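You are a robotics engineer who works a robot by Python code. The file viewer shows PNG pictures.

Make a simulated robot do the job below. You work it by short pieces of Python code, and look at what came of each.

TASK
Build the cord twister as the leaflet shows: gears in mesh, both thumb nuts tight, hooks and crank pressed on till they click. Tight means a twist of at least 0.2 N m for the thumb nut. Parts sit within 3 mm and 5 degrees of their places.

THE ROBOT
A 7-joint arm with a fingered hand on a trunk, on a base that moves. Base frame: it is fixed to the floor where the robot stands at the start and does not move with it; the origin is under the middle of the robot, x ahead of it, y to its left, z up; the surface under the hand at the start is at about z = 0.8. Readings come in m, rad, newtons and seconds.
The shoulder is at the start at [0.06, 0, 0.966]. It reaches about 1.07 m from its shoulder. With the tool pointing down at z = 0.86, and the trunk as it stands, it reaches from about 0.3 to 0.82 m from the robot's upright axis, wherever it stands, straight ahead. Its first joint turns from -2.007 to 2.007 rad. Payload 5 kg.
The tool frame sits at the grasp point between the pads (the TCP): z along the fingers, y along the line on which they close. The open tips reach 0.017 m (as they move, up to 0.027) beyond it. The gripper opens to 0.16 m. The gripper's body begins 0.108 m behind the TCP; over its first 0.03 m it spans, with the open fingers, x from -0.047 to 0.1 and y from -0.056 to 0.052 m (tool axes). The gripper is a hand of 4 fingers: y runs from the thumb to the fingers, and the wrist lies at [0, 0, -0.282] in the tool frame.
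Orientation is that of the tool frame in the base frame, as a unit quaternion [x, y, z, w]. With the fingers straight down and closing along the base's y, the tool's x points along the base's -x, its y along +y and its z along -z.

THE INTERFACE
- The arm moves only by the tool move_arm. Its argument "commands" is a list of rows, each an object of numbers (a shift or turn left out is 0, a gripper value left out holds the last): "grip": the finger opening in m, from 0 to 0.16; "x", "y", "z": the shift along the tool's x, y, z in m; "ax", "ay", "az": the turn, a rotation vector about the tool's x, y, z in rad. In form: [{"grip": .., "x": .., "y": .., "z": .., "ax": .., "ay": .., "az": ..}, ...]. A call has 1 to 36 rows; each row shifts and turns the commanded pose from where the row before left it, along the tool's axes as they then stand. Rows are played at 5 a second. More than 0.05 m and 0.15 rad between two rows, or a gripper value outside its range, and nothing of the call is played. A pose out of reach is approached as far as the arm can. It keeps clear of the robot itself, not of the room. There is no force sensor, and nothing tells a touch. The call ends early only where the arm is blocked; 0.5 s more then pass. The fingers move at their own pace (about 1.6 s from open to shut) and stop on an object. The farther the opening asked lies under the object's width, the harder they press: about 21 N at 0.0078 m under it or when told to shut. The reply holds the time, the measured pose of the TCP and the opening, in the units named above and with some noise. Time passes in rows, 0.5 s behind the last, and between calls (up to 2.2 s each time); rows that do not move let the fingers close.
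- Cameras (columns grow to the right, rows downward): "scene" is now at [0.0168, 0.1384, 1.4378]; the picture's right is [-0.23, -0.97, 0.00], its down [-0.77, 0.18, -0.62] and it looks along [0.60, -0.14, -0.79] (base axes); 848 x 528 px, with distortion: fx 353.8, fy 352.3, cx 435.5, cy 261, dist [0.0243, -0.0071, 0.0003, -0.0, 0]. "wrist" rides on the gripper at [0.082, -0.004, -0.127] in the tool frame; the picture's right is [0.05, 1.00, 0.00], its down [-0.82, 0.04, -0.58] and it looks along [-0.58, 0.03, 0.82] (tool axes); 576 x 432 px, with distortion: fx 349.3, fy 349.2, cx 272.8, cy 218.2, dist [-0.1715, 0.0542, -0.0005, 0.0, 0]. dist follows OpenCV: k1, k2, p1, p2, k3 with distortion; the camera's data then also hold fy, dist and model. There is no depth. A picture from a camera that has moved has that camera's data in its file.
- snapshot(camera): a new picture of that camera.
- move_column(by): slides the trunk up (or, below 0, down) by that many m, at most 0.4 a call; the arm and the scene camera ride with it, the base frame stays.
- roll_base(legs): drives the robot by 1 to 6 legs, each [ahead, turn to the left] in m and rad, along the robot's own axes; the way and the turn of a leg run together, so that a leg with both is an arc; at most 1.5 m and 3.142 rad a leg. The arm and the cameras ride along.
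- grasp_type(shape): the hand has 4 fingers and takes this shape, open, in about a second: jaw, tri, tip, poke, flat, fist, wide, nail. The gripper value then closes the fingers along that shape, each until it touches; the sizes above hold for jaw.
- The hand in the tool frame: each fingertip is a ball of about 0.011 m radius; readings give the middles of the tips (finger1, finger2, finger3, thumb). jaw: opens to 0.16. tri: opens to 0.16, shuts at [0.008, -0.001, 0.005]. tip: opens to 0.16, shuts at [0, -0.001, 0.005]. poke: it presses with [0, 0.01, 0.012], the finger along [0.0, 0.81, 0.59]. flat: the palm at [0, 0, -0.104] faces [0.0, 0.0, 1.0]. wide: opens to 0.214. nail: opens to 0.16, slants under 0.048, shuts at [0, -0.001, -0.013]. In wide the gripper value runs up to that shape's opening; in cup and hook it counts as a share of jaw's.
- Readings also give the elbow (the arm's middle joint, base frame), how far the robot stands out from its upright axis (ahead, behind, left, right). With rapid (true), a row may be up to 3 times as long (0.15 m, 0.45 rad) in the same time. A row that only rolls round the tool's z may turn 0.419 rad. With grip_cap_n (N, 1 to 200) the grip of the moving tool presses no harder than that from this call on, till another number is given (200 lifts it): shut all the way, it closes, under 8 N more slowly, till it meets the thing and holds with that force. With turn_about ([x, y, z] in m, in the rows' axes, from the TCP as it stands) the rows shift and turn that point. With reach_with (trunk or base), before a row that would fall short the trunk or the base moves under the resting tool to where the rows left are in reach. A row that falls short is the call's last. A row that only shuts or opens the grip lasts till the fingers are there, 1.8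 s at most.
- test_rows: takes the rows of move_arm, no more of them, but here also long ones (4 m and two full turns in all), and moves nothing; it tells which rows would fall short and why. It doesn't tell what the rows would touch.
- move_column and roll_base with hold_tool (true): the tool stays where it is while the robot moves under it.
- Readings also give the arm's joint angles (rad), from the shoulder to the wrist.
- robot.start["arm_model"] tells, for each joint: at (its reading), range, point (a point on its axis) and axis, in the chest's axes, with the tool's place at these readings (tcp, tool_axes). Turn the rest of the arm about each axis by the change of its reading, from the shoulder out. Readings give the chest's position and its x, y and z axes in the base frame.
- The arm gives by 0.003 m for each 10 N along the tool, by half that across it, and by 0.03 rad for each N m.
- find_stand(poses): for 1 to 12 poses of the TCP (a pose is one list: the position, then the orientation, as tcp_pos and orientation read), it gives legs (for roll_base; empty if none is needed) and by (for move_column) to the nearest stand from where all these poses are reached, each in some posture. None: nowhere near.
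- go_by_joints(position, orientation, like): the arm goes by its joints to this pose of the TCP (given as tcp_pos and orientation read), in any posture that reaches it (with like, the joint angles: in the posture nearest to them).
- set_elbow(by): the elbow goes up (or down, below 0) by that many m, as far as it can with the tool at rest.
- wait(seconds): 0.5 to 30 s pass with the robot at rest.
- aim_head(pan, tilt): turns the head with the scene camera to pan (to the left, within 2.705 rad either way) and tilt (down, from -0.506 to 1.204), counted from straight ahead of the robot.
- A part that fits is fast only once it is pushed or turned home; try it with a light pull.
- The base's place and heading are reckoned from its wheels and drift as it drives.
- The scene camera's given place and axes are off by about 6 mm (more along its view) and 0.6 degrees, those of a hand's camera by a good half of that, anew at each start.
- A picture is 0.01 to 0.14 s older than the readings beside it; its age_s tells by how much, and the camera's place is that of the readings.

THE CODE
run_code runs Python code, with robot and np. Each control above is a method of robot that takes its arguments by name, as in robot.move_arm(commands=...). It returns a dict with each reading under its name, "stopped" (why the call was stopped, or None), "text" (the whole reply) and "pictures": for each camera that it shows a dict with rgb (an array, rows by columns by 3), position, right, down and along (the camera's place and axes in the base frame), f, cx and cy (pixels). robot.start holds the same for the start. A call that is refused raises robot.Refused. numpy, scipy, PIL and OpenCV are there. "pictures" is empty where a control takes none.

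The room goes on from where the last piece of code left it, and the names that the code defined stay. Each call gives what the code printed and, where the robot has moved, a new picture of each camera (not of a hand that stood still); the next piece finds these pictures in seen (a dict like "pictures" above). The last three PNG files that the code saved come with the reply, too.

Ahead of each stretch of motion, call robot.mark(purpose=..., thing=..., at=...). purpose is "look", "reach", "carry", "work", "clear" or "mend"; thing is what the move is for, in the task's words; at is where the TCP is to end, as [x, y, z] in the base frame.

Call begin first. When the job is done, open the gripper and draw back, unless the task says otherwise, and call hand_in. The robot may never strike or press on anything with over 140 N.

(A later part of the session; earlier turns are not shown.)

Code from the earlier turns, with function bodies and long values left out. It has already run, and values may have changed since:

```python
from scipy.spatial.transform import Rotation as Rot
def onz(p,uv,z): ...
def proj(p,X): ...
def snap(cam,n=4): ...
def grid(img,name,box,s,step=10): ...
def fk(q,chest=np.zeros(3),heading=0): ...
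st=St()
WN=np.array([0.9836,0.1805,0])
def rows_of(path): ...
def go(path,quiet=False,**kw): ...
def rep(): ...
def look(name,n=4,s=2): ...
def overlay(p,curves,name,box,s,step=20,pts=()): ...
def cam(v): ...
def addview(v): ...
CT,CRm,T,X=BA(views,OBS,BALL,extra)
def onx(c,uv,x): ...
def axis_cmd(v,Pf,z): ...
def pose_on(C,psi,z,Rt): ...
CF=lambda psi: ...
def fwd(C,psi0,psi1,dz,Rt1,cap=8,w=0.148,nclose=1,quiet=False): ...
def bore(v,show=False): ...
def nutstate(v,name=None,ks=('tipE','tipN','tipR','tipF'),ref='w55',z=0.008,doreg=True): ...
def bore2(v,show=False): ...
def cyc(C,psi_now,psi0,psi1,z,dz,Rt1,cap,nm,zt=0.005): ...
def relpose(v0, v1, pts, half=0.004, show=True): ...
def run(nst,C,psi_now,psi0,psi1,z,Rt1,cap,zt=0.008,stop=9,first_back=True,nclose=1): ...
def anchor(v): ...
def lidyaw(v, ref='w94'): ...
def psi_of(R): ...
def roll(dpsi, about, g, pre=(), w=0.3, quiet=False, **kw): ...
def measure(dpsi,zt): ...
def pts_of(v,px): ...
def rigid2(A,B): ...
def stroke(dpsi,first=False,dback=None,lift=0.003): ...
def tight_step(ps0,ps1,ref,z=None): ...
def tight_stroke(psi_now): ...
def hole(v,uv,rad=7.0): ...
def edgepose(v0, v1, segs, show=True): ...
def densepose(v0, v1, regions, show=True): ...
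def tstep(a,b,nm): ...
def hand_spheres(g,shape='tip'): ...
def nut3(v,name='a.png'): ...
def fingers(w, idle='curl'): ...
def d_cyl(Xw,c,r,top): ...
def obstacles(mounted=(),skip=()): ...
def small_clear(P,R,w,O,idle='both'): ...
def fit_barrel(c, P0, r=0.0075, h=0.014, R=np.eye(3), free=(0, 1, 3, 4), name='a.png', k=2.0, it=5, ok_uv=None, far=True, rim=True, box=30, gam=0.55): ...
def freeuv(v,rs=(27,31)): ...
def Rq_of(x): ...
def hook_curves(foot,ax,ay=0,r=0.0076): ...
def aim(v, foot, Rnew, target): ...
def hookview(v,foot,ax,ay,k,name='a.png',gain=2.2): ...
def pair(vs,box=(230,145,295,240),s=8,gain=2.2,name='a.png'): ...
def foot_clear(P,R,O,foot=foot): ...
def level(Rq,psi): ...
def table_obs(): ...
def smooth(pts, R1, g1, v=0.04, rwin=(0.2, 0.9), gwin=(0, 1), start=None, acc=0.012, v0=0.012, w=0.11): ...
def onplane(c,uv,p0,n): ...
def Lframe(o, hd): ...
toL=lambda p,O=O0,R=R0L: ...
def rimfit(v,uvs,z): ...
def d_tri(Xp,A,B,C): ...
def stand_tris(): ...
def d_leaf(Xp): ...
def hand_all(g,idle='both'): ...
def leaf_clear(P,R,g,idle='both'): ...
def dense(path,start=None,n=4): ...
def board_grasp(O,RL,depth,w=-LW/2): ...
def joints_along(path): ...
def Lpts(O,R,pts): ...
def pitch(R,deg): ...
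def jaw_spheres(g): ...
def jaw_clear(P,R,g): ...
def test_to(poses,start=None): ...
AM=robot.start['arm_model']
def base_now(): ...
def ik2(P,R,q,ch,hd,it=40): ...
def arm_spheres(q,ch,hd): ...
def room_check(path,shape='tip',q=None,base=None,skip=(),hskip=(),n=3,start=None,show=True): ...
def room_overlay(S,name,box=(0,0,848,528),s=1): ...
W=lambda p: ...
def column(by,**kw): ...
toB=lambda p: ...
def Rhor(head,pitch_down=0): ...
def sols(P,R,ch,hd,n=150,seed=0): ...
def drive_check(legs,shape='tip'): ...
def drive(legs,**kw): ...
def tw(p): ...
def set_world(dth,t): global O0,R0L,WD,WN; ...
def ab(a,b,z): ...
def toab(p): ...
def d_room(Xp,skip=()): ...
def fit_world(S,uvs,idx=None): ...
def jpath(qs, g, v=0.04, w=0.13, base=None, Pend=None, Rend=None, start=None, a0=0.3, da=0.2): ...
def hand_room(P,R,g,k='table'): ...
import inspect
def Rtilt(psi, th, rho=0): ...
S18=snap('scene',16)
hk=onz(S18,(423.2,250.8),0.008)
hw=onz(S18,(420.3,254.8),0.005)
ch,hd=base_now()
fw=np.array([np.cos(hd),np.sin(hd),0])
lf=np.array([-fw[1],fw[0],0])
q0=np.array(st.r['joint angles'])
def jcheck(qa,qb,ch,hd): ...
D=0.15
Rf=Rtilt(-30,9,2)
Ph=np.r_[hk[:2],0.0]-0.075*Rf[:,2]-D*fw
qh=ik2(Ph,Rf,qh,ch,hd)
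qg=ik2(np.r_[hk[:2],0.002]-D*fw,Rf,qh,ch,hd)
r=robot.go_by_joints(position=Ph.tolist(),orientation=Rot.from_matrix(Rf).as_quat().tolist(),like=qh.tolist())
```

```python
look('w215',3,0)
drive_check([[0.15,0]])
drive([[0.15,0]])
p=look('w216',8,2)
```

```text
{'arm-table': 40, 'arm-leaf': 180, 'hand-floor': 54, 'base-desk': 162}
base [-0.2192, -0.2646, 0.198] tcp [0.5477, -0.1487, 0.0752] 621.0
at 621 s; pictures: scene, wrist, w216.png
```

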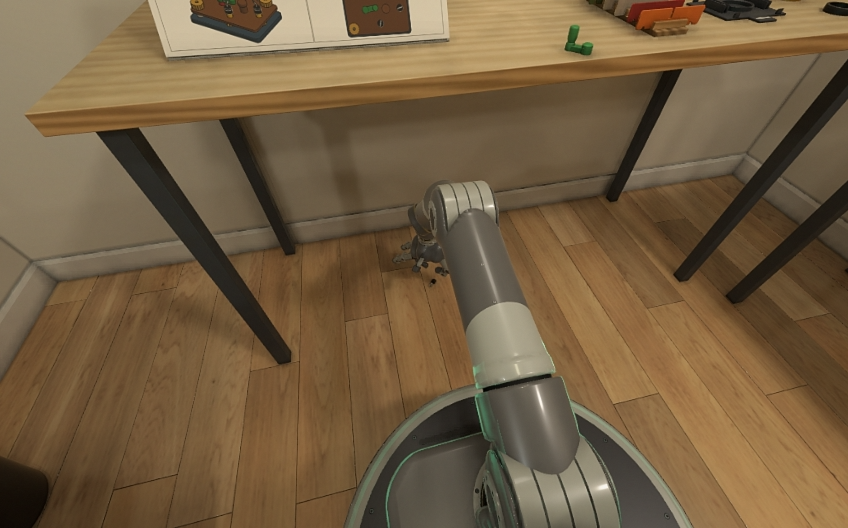

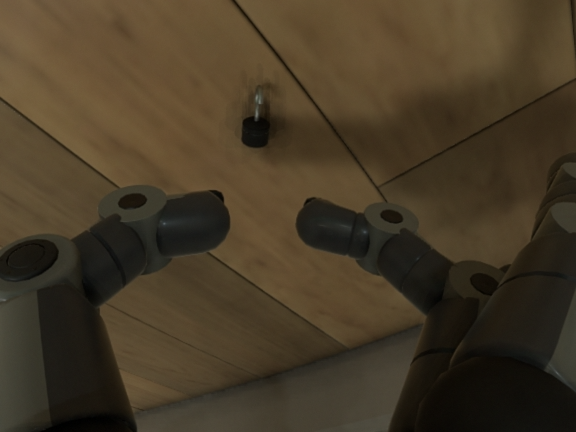

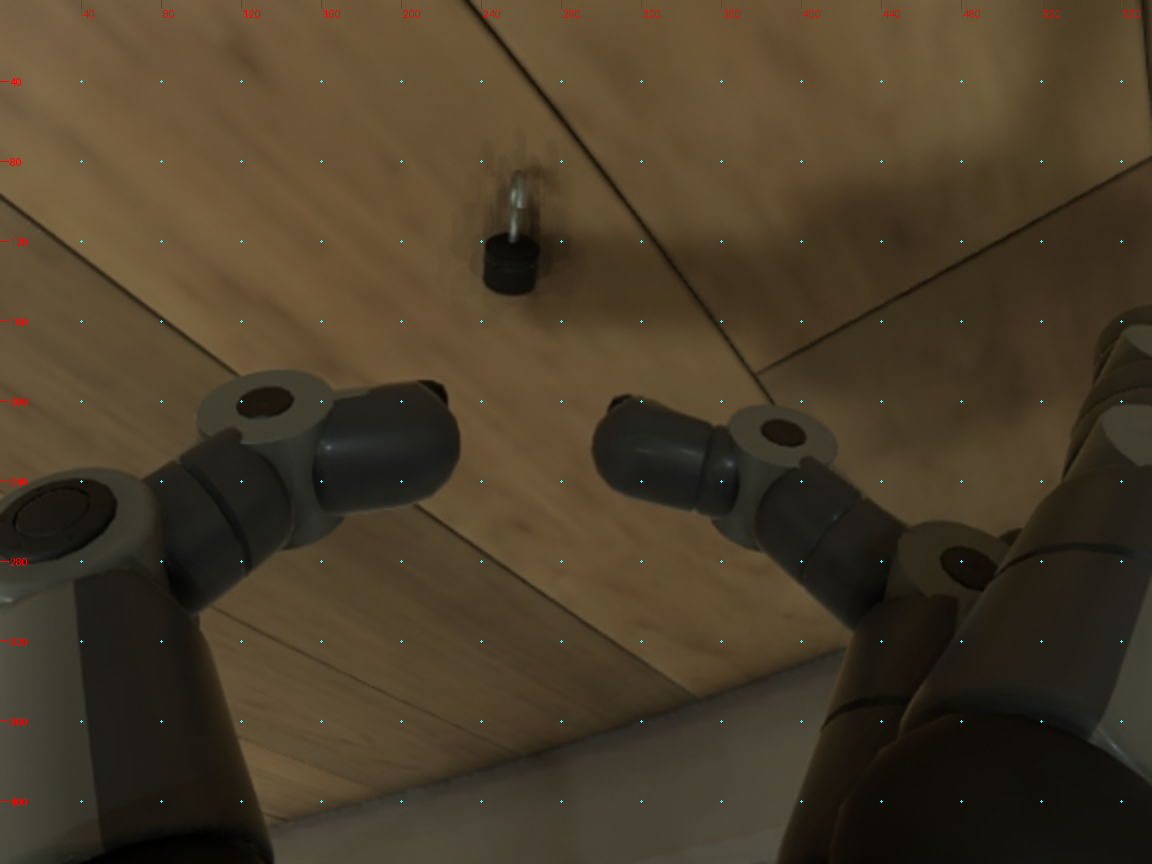

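```python
p=look('w216',14,0);addview('w216')
im=(255*(p['rgb']/255.)**0.55).astype(np.uint8)
grid(im,'z1.png',(220,70,295,160),12,step=10)
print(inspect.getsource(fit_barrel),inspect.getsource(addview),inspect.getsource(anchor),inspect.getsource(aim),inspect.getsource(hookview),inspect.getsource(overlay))
print(T['w216'][0],st.P,st.r['fingertips'])
```

```text
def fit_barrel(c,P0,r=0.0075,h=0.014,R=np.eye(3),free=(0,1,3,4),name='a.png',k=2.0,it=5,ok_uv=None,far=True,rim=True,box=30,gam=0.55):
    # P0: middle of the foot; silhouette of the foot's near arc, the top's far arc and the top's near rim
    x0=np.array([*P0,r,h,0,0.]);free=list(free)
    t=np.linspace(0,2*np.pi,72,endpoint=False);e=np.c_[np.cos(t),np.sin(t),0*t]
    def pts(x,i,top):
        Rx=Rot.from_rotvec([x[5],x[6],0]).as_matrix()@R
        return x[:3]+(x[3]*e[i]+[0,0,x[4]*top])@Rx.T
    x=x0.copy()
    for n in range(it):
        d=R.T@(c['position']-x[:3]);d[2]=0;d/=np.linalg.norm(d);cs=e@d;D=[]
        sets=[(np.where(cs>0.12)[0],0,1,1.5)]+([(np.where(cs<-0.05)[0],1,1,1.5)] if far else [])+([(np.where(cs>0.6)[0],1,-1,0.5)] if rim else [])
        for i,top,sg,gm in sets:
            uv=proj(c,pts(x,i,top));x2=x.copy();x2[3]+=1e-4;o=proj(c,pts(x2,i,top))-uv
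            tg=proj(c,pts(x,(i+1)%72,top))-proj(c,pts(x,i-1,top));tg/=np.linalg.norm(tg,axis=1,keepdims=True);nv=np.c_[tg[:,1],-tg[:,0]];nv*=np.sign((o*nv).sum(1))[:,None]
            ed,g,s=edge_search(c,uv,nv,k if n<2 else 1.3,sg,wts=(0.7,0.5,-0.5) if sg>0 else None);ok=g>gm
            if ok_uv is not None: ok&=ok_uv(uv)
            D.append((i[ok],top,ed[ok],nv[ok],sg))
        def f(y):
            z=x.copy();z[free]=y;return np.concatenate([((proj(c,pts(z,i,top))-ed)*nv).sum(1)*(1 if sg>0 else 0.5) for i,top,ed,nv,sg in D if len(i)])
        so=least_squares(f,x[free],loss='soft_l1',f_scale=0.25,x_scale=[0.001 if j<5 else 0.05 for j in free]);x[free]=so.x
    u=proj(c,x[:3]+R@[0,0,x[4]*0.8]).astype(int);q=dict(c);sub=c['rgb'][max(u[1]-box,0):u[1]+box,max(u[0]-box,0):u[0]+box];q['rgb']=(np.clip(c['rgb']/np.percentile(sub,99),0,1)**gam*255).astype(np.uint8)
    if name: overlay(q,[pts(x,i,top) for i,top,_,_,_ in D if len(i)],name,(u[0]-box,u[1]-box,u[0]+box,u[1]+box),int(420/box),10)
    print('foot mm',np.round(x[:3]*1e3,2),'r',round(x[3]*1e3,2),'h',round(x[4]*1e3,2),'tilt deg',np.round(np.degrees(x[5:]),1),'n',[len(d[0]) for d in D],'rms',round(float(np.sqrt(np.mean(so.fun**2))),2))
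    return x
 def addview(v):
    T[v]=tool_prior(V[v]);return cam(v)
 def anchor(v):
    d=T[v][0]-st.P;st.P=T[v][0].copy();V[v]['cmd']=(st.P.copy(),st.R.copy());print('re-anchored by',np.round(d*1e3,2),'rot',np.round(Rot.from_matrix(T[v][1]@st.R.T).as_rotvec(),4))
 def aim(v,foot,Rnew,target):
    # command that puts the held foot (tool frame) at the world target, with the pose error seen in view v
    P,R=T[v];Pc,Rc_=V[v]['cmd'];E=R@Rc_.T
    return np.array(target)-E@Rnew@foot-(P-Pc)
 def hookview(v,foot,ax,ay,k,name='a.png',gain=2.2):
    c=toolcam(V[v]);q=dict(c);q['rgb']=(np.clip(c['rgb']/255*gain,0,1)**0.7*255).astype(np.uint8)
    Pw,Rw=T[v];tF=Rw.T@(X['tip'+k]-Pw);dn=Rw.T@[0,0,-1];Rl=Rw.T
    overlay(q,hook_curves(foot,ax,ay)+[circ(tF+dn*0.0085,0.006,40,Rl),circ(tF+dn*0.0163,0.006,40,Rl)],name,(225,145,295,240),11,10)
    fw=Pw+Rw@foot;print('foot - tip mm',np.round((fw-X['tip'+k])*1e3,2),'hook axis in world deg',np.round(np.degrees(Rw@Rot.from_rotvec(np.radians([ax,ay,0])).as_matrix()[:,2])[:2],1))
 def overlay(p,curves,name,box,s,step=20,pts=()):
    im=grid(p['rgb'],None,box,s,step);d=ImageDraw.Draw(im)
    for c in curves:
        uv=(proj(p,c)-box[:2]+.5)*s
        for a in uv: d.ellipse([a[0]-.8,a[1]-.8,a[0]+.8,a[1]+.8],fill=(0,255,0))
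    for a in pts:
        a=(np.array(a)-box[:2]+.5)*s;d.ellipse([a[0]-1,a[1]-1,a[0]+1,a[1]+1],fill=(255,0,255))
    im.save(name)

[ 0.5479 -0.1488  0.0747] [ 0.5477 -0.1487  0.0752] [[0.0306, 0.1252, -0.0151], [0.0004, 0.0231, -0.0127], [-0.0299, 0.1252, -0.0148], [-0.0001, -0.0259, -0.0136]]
at 621 s; pictures: z1.png
```

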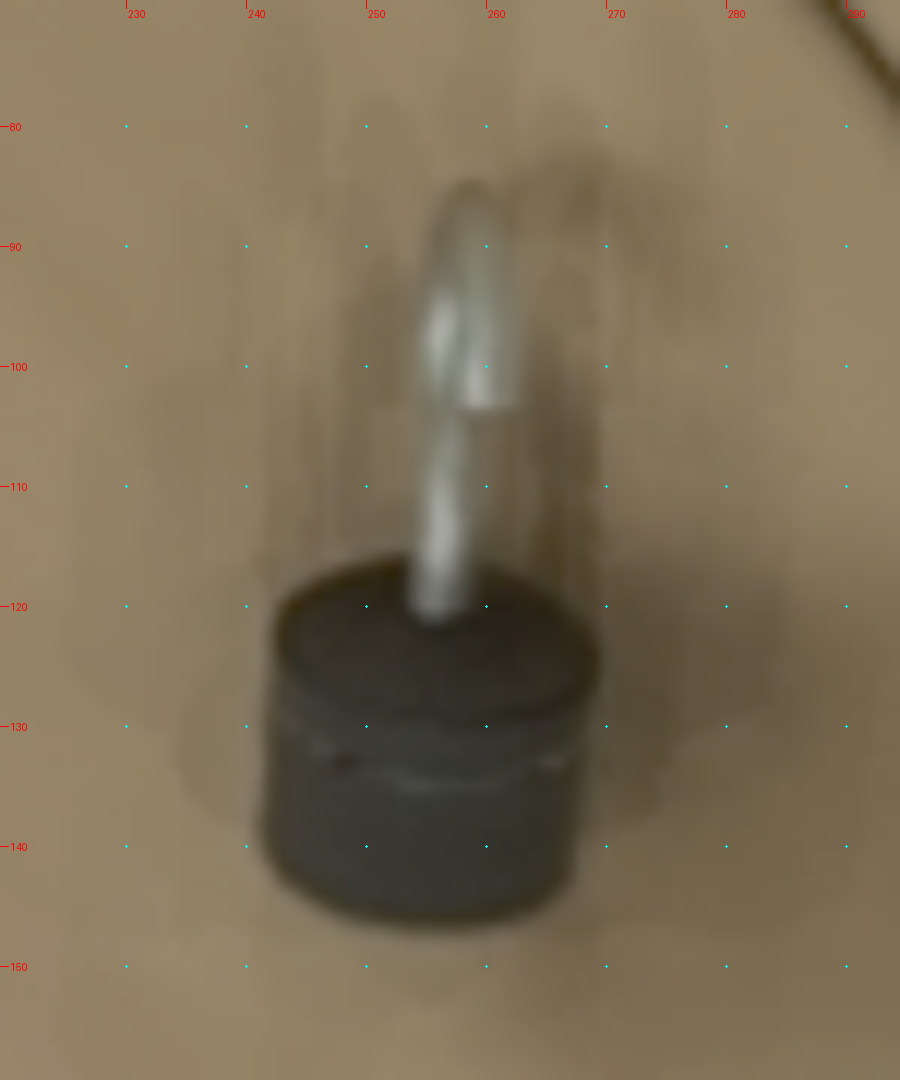

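```python
c=cam('w216')
top=onz(c,(256,122.8),0.00775);wt=onz(c,(258.6,85),0.009);dv=wt-top;print(top,wt,np.degrees(np.arctan2(dv[1],dv[0])),np.linalg.norm(dv))
hh=np.arctan2(dv[1],dv[0]);zv=np.array([np.cos(hh),np.sin(hh),0]);Rb=np.c_[[0,0,1],np.cross(zv,[0,0,1]),zv]
x=fit_barrel(c,top-0.012*zv,r=0.00775,h=0.012,R=Rb,free=(0,1,3,4),name='a.png',box=35,ok_uv=lambda uv:~((abs(uv[:,0]-256)<4)&(uv[:,1]<120)))
x2=fit_barrel(c,x[:3],r=0.00775,h=0.012,R=Rb,free=(0,1,2,4,5,6),name=None,box=35,ok_uv=lambda uv:~((abs(uv[:,0]-256)<4)&(uv[:,1]<120)))
print(np.degrees(np.arctan2(*T['w216'][1][[1,0],0])))
```

```text
[ 0.5433 -0.1512  0.0078] [ 0.5237 -0.1387  0.009 ] 147.42140756038097 0.023205103013324808
foot mm [ 552.99 -157.58    7.75] r 7.58 h 11.92 tilt deg [0. 0.] n [33, 28, 10] rms 0.2
Traceback (most recent call last):
  File "code294", line 5, in <module>
    x2=fit_barrel(c,x[:3],r=0.00775,h=0.012,R=Rb,free=(0,1,2,4,5,6),name=None,box=35,ok_uv=lambda uv:~((abs(uv[:,0]-256)<4)&(uv[:,1]<120)))
  File "code204", line 20, in fit_barrel
    so=least_squares(f,x[free],loss='soft_l1',f_scale=0.25,x_scale=[0.001 if j<5 else 0.05 for j in free]);x[free]=so.x
  File "code204", line 19, in f
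    z=x.copy();z[free]=y;return np.concatenate([((proj(c,pts(z,i,top))-ed)*nv).sum(1)*(1 if sg>0 else 0.5) for i,top,ed,nv,sg in D if len(i)])
                                ~~~~~~~~~~~~~~^^^^^^^^^^^^^^^^^^^^^^^^^^^^^^^^^^^^^^^^^^^^^^^^^^^^^^^^^^^^^^^^^^^^^^^^^^^^^^^^^^^^^^^^^^^^^^^^
ValueError: need at least one array to concatenate
at 621 s; pictures: a.png
```

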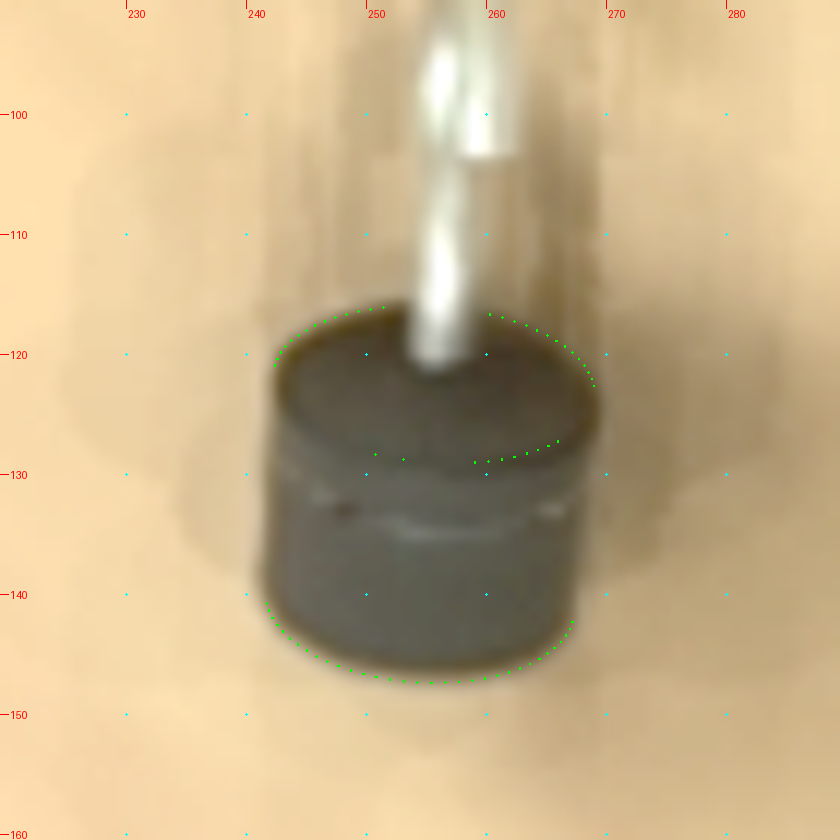

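```python
footH=x[:3].copy();gH=footH+0.0075*zv
Rf=Rtilt(-32.6,9,2);tg=np.array([0,-0.0015,-0.004])
Pg=aim('w216',tg,Rf,gH);print(Pg)
Pm=Pg-0.022*Rf[:,2]
path=smooth([Pm],Rf,0.026,v=0.015,acc=0.004,v0=0.004)
print(len(path));room_check(path,'tip',hskip=('floor',))
robot.mark(purpose='mend',thing='hook',at=Pg.tolist())
go(path)
p=look('w217',12,0);addview('w217');c=cam('w217')
x=fit_barrel(c,footH,r=0.00758,h=0.012,R=Rb,free=(0,1,3,4),name='a.png',box=45,k=4,ok_uv=lambda uv:~((abs(uv[:,0]-259)<6)&(uv[:,1]<proj(c,footH+0.012*zv)[1])))
```

```text
[ 0.5479 -0.1524  0.0043]
7
{'arm-table': (41, 0)} 
 q end [ 0.04  1.36  0.02  1.08 -0.36  0.67 -0.86] min [ 0.04  1.26  0.02  1.08 -0.37  0.67 -0.91] max [ 0.05  1.36  0.04  1.14 -0.36  0.71 -0.86] elbow [ 0.22 -0.19  0.58]
t 622.7 cmd [ 0.5446 -0.1512  0.0261] err mm [ 1.5 -0.5 -0.8] rot err [-0.0018 -0.0012 -0.0001] open 0.0261 q [0.04, 1.36, 0.021, 1.072, -0.358, 0.667, -0.857] chest [-0.2186, -0.2647, 0.5335]
foot mm [ 553.41 -157.1     7.75] r 7.68 h 11.8 tilt deg [0. 0.] n [33, 24, 21] rms 0.25
at 623 s; pictures: scene, wrist, a.png
```

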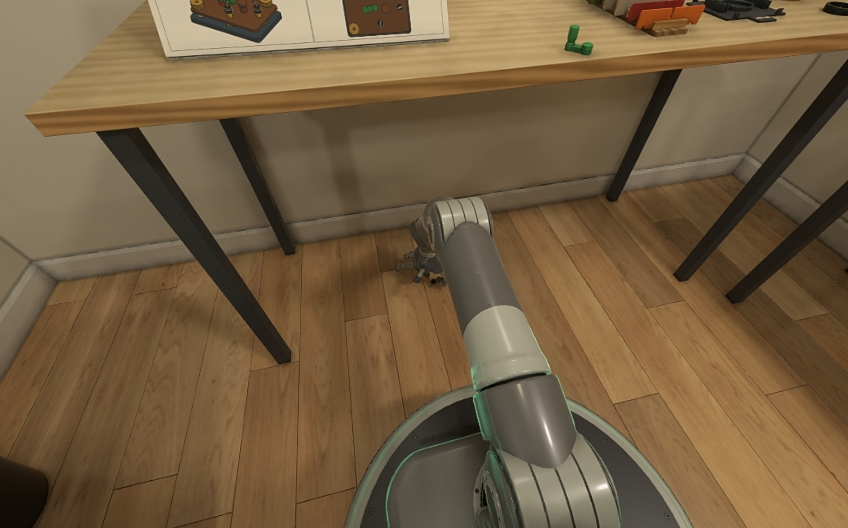

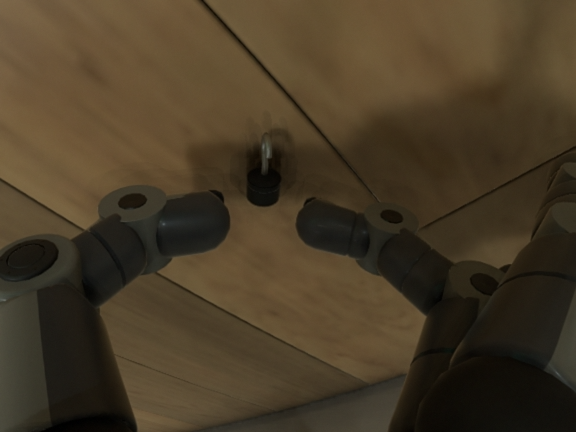

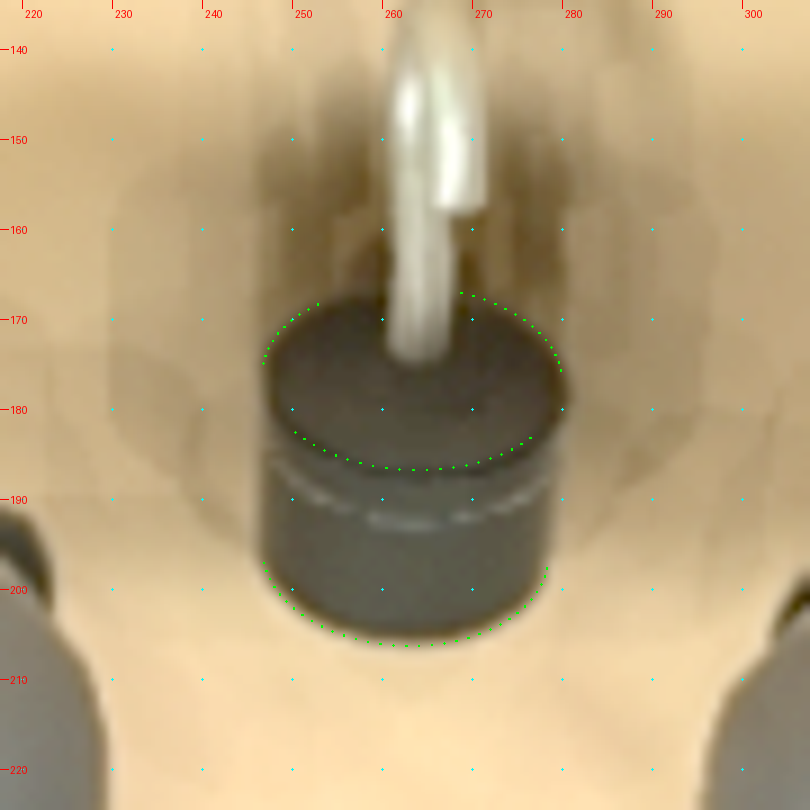

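```python
footH=x[:3].copy();gH=footH+0.0072*zv
Pg=aim('w217',np.array([0,-0.0015,-0.004]),Rf,gH);print(Pg)
Pg2=Pg+[0,0,-0.0028]
path=smooth([Pg+[0,0,0.006]-0.001*zv*0,Pg2],Rf,0.026,v=0.006,acc=0.002,v0=0.002)
print([np.round(p_[0],4) for p_ in path])
go(path)
p=look('w218',8,2);addview('w218');print(T['w218'][0],st.r['fingertips'])
```

```text
[ 0.5479 -0.1517  0.0044]
[array([ 0.545 , -0.1513,  0.0245]), array([ 0.5458, -0.1514,  0.0212]), array([ 0.5469, -0.1516,  0.0164]), array([ 0.5477, -0.1517,  0.0115]), array([ 0.5481, -0.1518,  0.0065]), array([ 0.548 , -0.1517,  0.0032]), array([ 0.5479, -0.1517,  0.0016])]
t 624.4 cmd [ 0.5479 -0.1517  0.0016] err mm [ 1.7 -0.2 -2.1] rot err [-0.0018 -0.0012 -0.0001] open 0.0263 q [0.04, 1.428, 0.021, 0.998, -0.36, 0.674, -0.86] chest [-0.2186, -0.2647, 0.5335]
[ 0.5496 -0.1517  0.0001] [[0.0306, 0.1252, -0.0151], [0.0004, 0.0231, -0.0127], [-0.0299, 0.1252, -0.0148], [-0.0001, -0.0259, -0.0136]]
at 624 s; pictures: scene, wrist, w218.png
```

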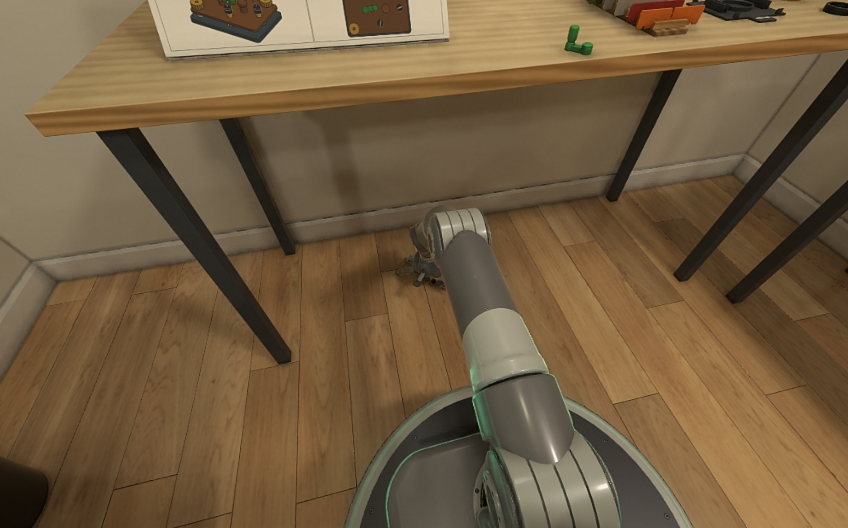

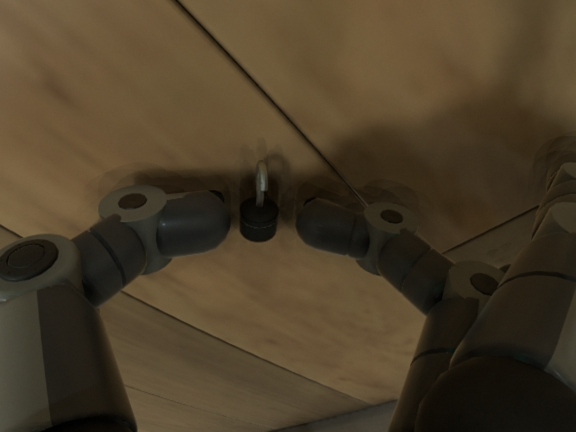

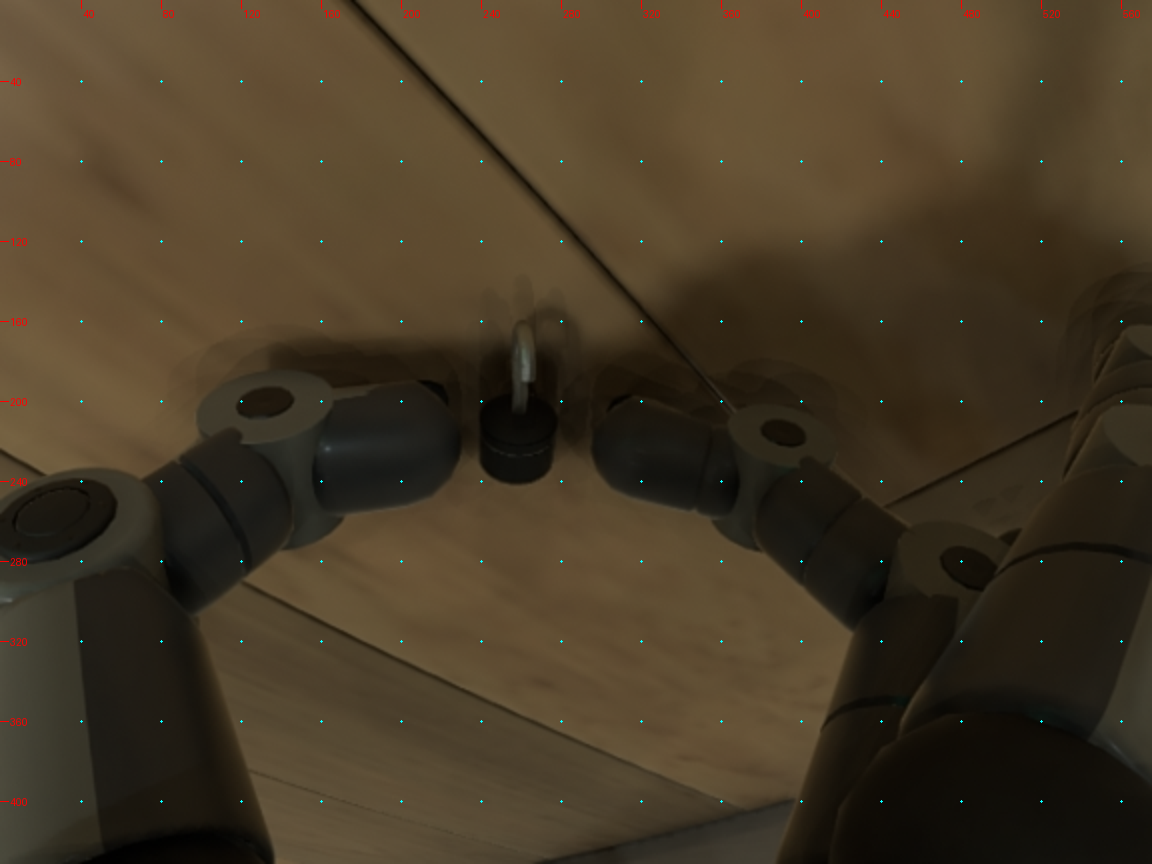

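```python
c=cam('w218')
x=fit_barrel(c,footH,r=0.00768,h=0.012,R=Rb,free=(0,1,3,4),name='a.png',box=60,k=4,ok_uv=lambda uv:~((abs(uv[:,0]-259)<6)&(uv[:,1]<proj(c,footH+0.012*zv)[1])))
P,R=T['w218'];print('mid in tool',R.T@(x[:3]+0.006*zv-P),'axis in tool',R.T@zv)
# three-view height of the barrel
from scipy.optimize import least_squares
for z in (0.00475,0.00625,0.00775,0.00925):
    out=[]
    for v in ('w216','w217','w218'):
        c=cam(v);d=(footH-c['position']);f0=c['position']+d*(z-c['position'][2])/d[2]
        import io,contextlib
        with contextlib.redirect_stdout(io.StringIO()):
            y=fit_barrel(c,f0,r=0.00768,h=0.012,R=Rb,free=(0,1,3,4),name=None,k=3,ok_uv=lambda uv:~((abs(uv[:,0]-259)<6)&(uv[:,1]<proj(c,f0+0.012*zv)[1])))
        out.append(np.round([y[0]*1e3,y[1]*1e3,y[3]*1e3],2))
    print(z,out)
```

```text
foot mm [ 553.43 -157.08    7.75] r 7.65 h 11.72 tilt deg [0. 0.] n [33, 26, 21] rms 0.25
mid in tool [-0.0013 -0.0022 -0.0076] axis in tool [ 0.9873  0.0002 -0.1591]
0.00475 [array([ 554.57, -158.54,    7.7 ]), array([ 555.63, -158.42,    7.86]), array([ 556.08, -158.72,    7.87])]
0.00625 [array([ 553.77, -158.08,    7.65]), array([ 554.52, -157.76,    7.77]), array([ 554.76, -157.9 ,    7.76])]
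0.00775 [array([ 552.98, -157.6 ,    7.58]), array([ 553.41, -157.1 ,    7.68]), array([ 553.43, -157.08,    7.65])]
0.00925 [array([ 552.18, -157.11,    7.54]), array([ 552.29, -156.44,    7.59]), array([ 552.11, -156.26,    7.54])]
at 624 s; pictures: a.png
```

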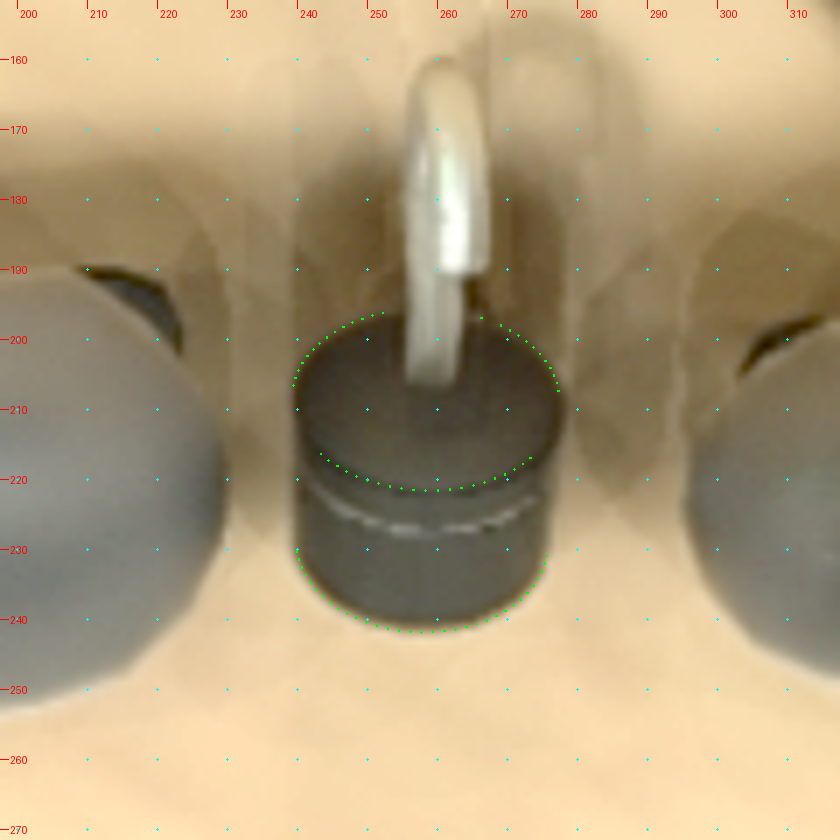

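```python
P1=st.P+[0,0,-0.001]
robot.mark(purpose='mend',thing='hook',at=P1.tolist())
go([(P1,st.R,0.026),(P1,st.R,0.0)],grip_cap_n=5)
print(st.r['fingertips'])
p=look('w219',8,2);addview('w219');print(T['w219'][0])
```

```text
t 626.1 cmd [ 0.5479 -0.1517  0.0006] err mm [-0.3  0.  -0.4] rot err [ 0.0015 -0.0043  0.0002] open 0.0112 q [0.042, 1.426, 0.024, 1.005, -0.358, 0.665, -0.859] chest [-0.2186, -0.2648, 0.5335]
[[0.0302, 0.1176, -0.0092], [0.0003, 0.0142, -0.0125], [-0.0291, 0.1125, -0.0055], [-0.0002, -0.0198, -0.0138]]
[ 0.5481 -0.1511  0.0001]
at 626 s; pictures: scene, wrist, w219.png
```

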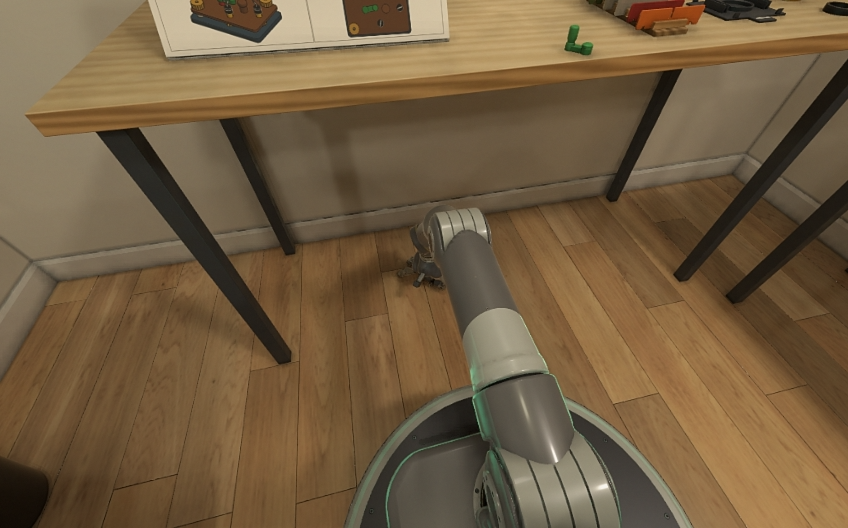

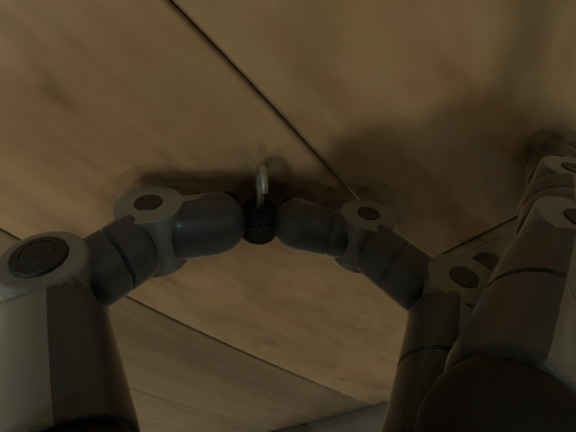

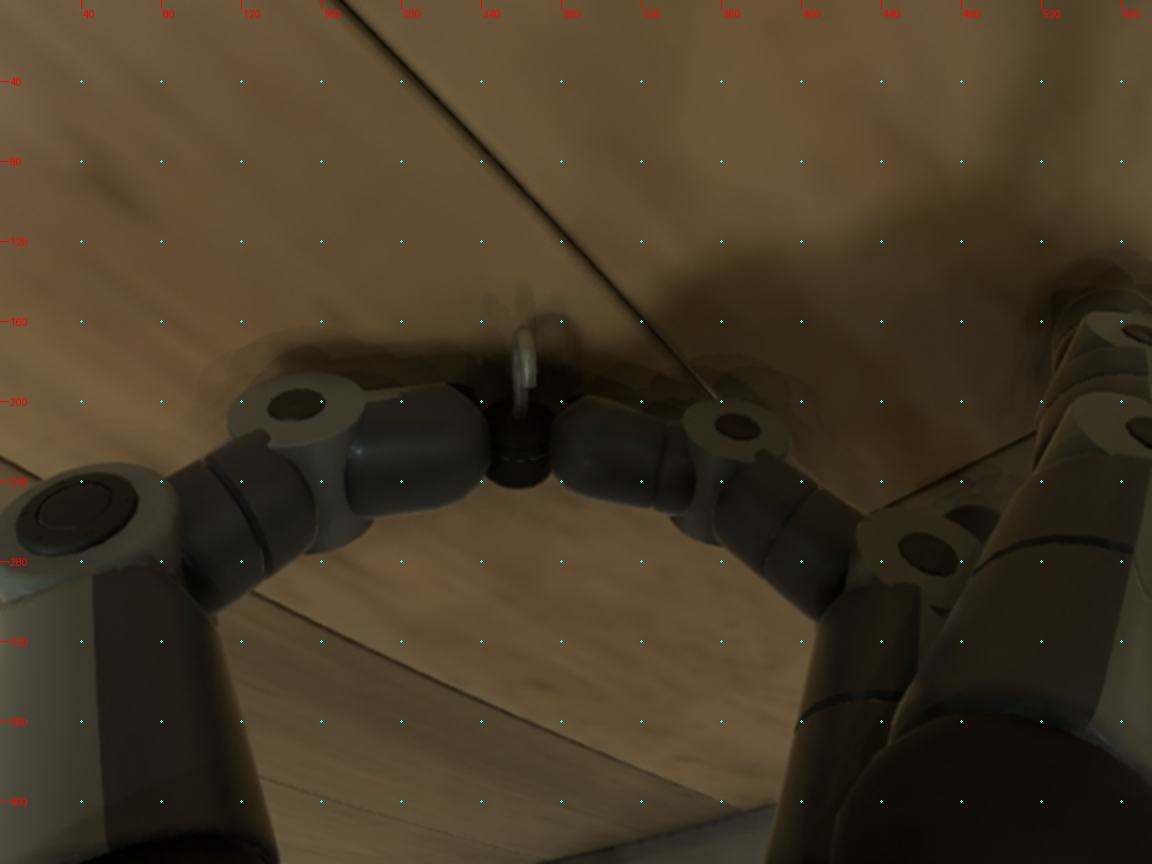

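```python
P0=st.P.copy();zs=[0.003,0.009,0.017,0.025,0.033,0.041,0.049,0.055]
path=[(P0+[0,0,z],st.R,0.0) for z in zs]
robot.mark(purpose='mend',thing='hook',at=path[-1][0].tolist())
go(path)
print(st.r['fingertips'])
p=look('w220',12,0);addview('w220')
im=(255*(p['rgb']/255.)**0.55).astype(np.uint8)
grid(im,'z1.png',(210,145,310,260),9,step=10)
```

```text
t 628.2 cmd [ 0.5479 -0.1517  0.0556] err mm [-0.6 -1.5 -1.6] rot err [-0.0023 -0.0032 -0.0001] open 0.01 q [0.044, 1.299, 0.023, 1.112, -0.363, 0.691, -0.867] chest [-0.2186, -0.2647, 0.5335]
[[0.0294, 0.1021, 0.0006], [0.0003, 0.0142, -0.0125], [-0.0304, 0.1003, 0.0013], [-0.0002, -0.0198, -0.0138]]
at 628 s; pictures: scene, wrist, z1.png
```

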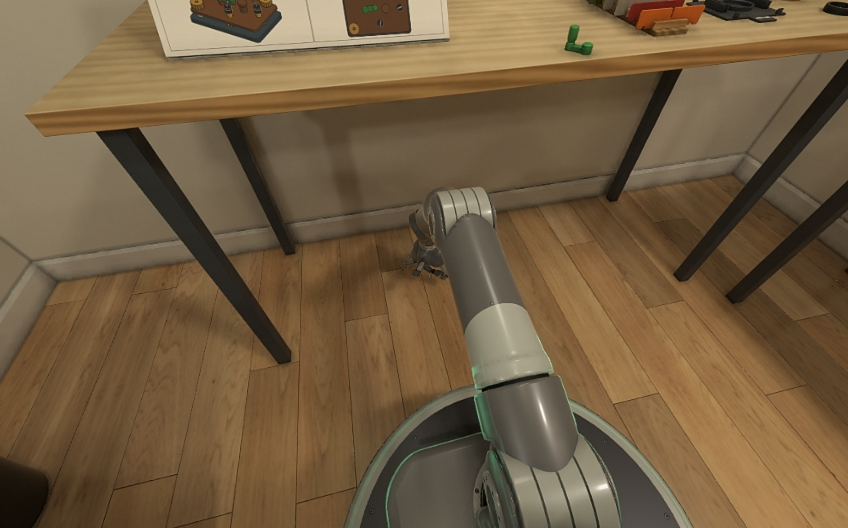

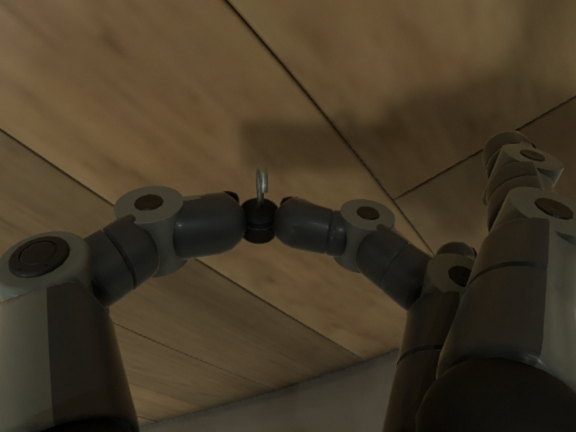

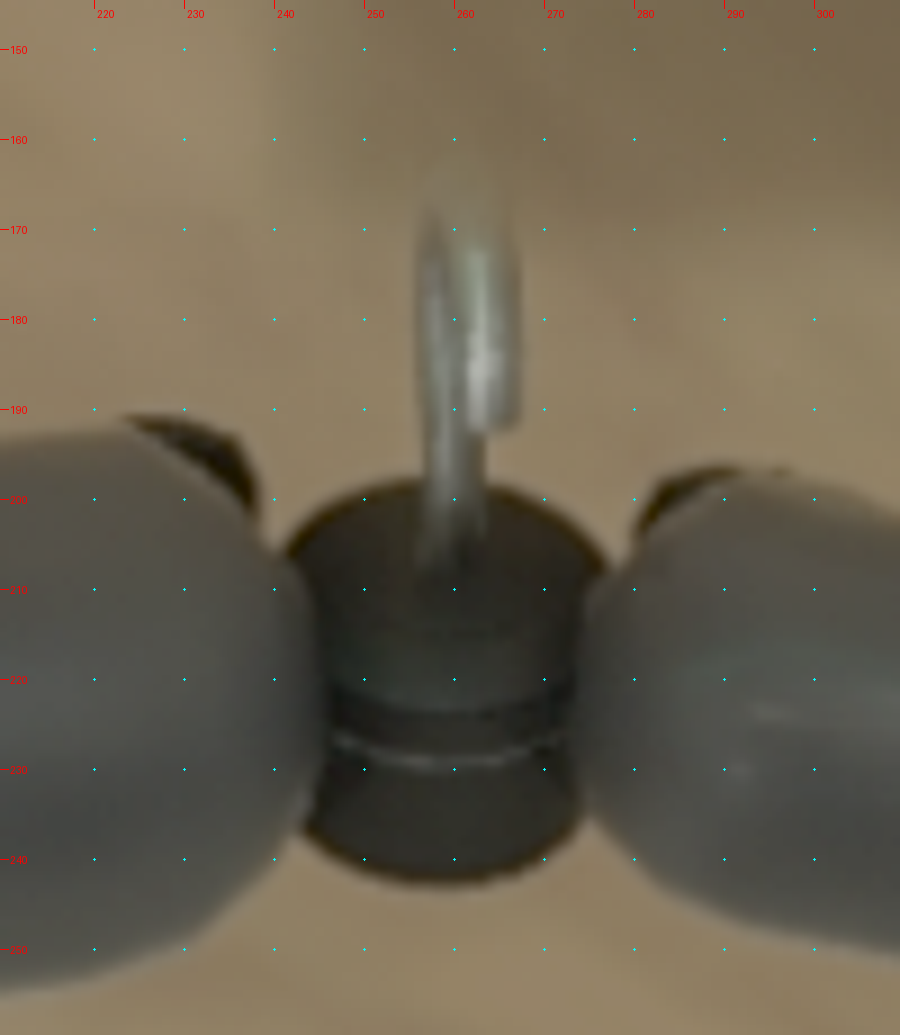

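```python
S19=snap('scene',4)
robot.mark(purpose='mend',thing='hook',at=(st.P-0.15*fw).tolist())
drive_check([[-0.15,0]])
drive([[-0.15,0]])
ch,hd=base_now();q0=np.array(st.r['joint angles'])
hT=np.degrees(np.arctan2(WN[1],WN[0]));RH2=Rhor(hT-45,9)
Pl=ab(0.185,-0.33,0.46)
ql=ik2(Pl,RH2,np.array([0.25,0.55,0,2.44,-1.86,1.7,-1.13]),ch,hd);print(np.round(ql,2))
jcheck(q0,ql,ch,hd)
path=jpath([q0,ql],0.0,v=0.04,w=0.11,Pend=Pl,Rend=RH2,a0=0.2,da=0.15);print(len(path));room_check(path,'tip')
for p_ in path[::3]: print(np.round(toab(p_[0]),3))
print(robot.test_rows(commands=rows_of(path))['text'])
```

```text
{'arm-table': 59, 'arm-leaf': 199, 'hand-floor': 33, 'base-desk': 162}
base [-0.3671, -0.2943, 0.207] tcp [0.401, -0.1817, 0.0552] 629.5
[-0.16  0.43  0.13  2.42 -2.49  1.58 -2.33]
{'arm-table': 157, 'hand-table': 201, 'hand-floor': 33}
35
{'hand-floor': (34, 0)} 
 q end [-0.96  0.55 -0.72  2.42 -2.25  1.14 -2.01] min [-0.96  0.55 -0.72  1.12 -2.25  0.69 -2.01] max [ 0.04  1.3   0.02  2.42 -0.37  1.14 -0.87] elbow [-0.19 -0.08  0.85]
[ 0.366 -0.27   0.056]
[ 0.345 -0.275  0.066]
[ 0.307 -0.289  0.089]
[ 0.272 -0.307  0.12 ]
[ 0.242 -0.328  0.156]
[ 0.22  -0.348  0.198]
[ 0.206 -0.364  0.244]
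[ 0.198 -0.374  0.293]
[ 0.194 -0.376  0.343]
[ 0.193 -0.366  0.392]
[ 0.189 -0.347  0.435]
[ 0.186 -0.332  0.457]
every row is in reach
fingertips at the last pose, as now bent (base frame): [[0.18, -0.364, 0.489], [0.214, -0.282, 0.461], [0.174, -0.358, 0.43], [0.232, -0.252, 0.462]]
at 630 s; pictures: scene, wrist
```

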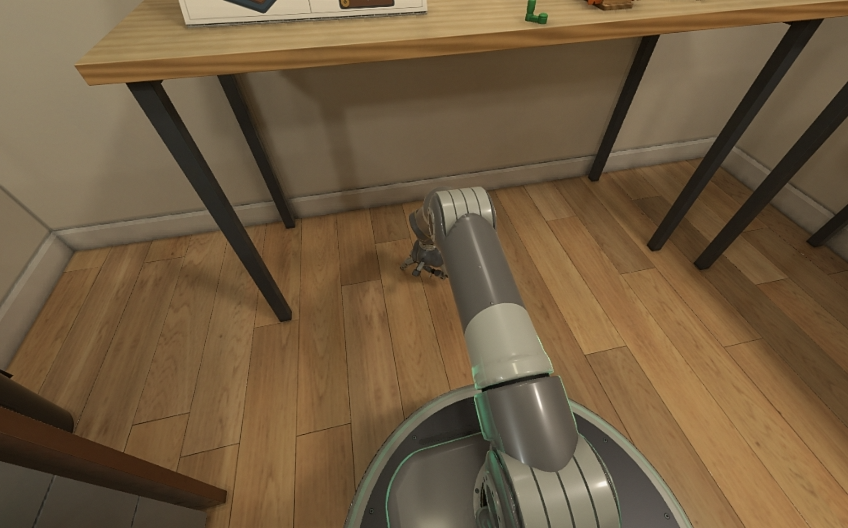

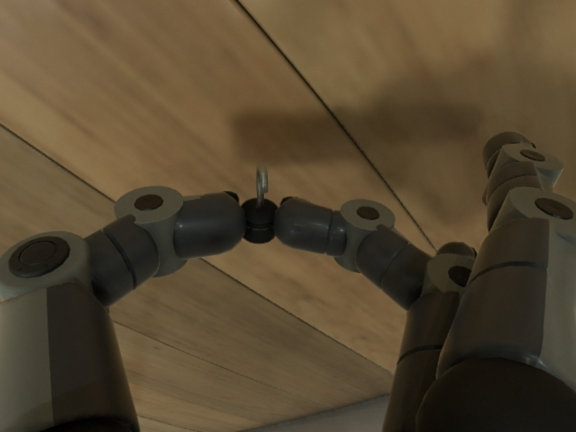

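```python
print(AM['point'],AM['axis'],AM['at'],AM['tcp'])
qe=np.array([-0.01,0.548,-0.061,2.442,1.286,-1.726,2.016]);qm=qe+[0,0,0,0,-np.pi,0,-np.pi];qm[5]*=-1
for q in (qe,qm):
    P,R,pts,_=fk(q,ch,hd);print(np.round(toab(P),3),np.round(R[:,2],2),np.round(R[:,0],2),np.round(toab(pts[5]),3))
P,R,pts,_=fk(ql,ch,hd);print(np.round(toab(P),3),np.round(R[:,2],2),np.round(R[:,0],2),np.round(toab(pts[5]),3),toab(ch),hT)
```

```text
[[0.0599, 0.0, -0.0999], [0.0599, 0.0, 0.0001], [0.0984, -0.0057, 0.1094], [0.2254, -0.019, 0.3515], [0.3505, -0.0236, 0.3929], [0.6178, -0.0296, 0.3971], [0.6178, -0.0296, 0.3271]] [[0.0001, 0.0, -1.0], [0.1446, 0.9895, 0.0], [0.3314, -0.0485, 0.9423], [0.0218, 0.9988, 0.0437], [0.9996, -0.0225, 0.0155], [0.5236, 0.6898, -0.5001], [0.0002, 0.0, -1.0]] [0.14521, 0.34156, 0.1309, 1.21649, -0.67056, 1.9326, -2.22006] [0.6178, -0.0296, 0.1154]
[ 0.189 -0.443  0.46 ] [ 0.83 -0.55 -0.  ] [0. 0. 1.] [-0.012 -0.246  0.461]
[-0.081 -0.516  0.422] [-0.06 -0.99 -0.14] [-0.91 -0.01  0.42] [-0.012 -0.245  0.461]
[ 0.185 -0.33   0.46 ] [ 0.82 -0.55 -0.16] [ 0.13 -0.09  0.99] [-0.012 -0.133  0.504] [-0.4052 -0.2338  0.5336] 10.986747416998163
at 630 s; pictures: none, as the robot has not moved
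```

```python
robot.mark(purpose='mend',thing='hook',at=Pl.tolist())
go(path)
p=look('w221',8,2);addview('w221');print(st.r['fingertips'],st.r['elbow'])
```

```text
t 637.0 cmd [ 0.2319 -0.2766  0.46  ] err mm [0.5 0.8 0.2] rot err [-0.0008  0.0001 -0.0023] open 0.0099 q [-0.96, 0.56, -0.73, 2.417, -2.241, 1.141, -2.005] chest [-0.3658, -0.2945, 0.5336]
[[0.0294, 0.1021, 0.0006], [0.0003, 0.0142, -0.0125], [-0.0304, 0.1003, 0.0013], [0.0005, -0.0191, -0.0138]] [-0.193, -0.0825, 0.8459]
at 637 s; pictures: scene, wrist, w221.png
```

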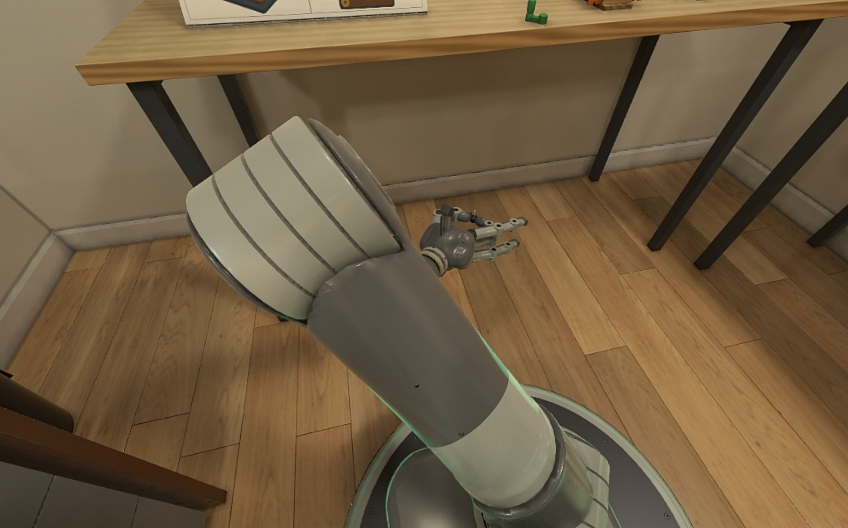

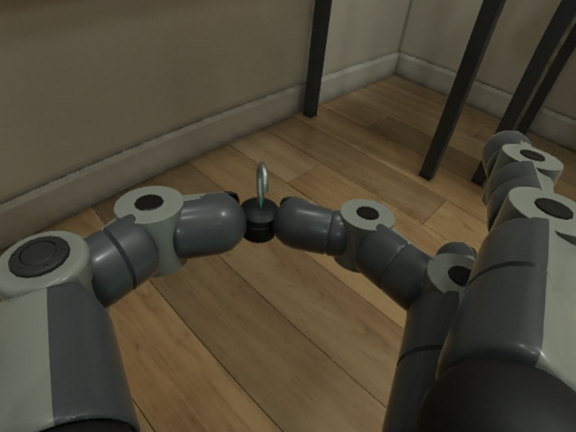

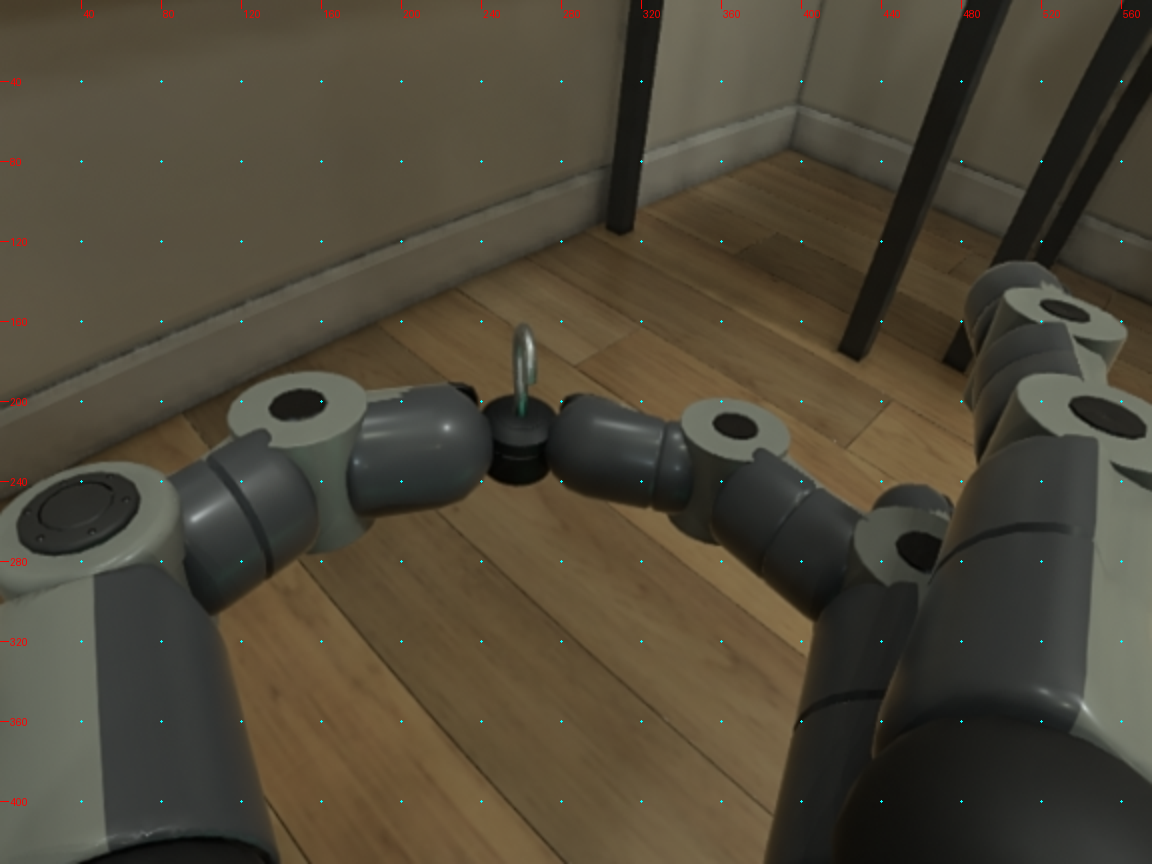

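```python
H=hand_all(0.01);Hw=H[:,:3]@st.R.T+st.P;print('foremost a',(toab(Hw)[:,0]+H[:,3]).max())
robot.mark(purpose='mend',thing='hook',at=(st.P+[0,0,0.4]).tolist())
column(0.4)
p=look('w222',8,2);addview('w222');print(T['w222'][0],st.P)
```

```text
foremost a 0.2181177654567474
chest [-0.3658, -0.294, 0.931] tcp [0.2317, -0.2759, 0.8599]
[ 0.2317 -0.2757  0.8595] [ 0.2317 -0.2759  0.8599]
at 642 s; pictures: scene, wrist, w222.png
```

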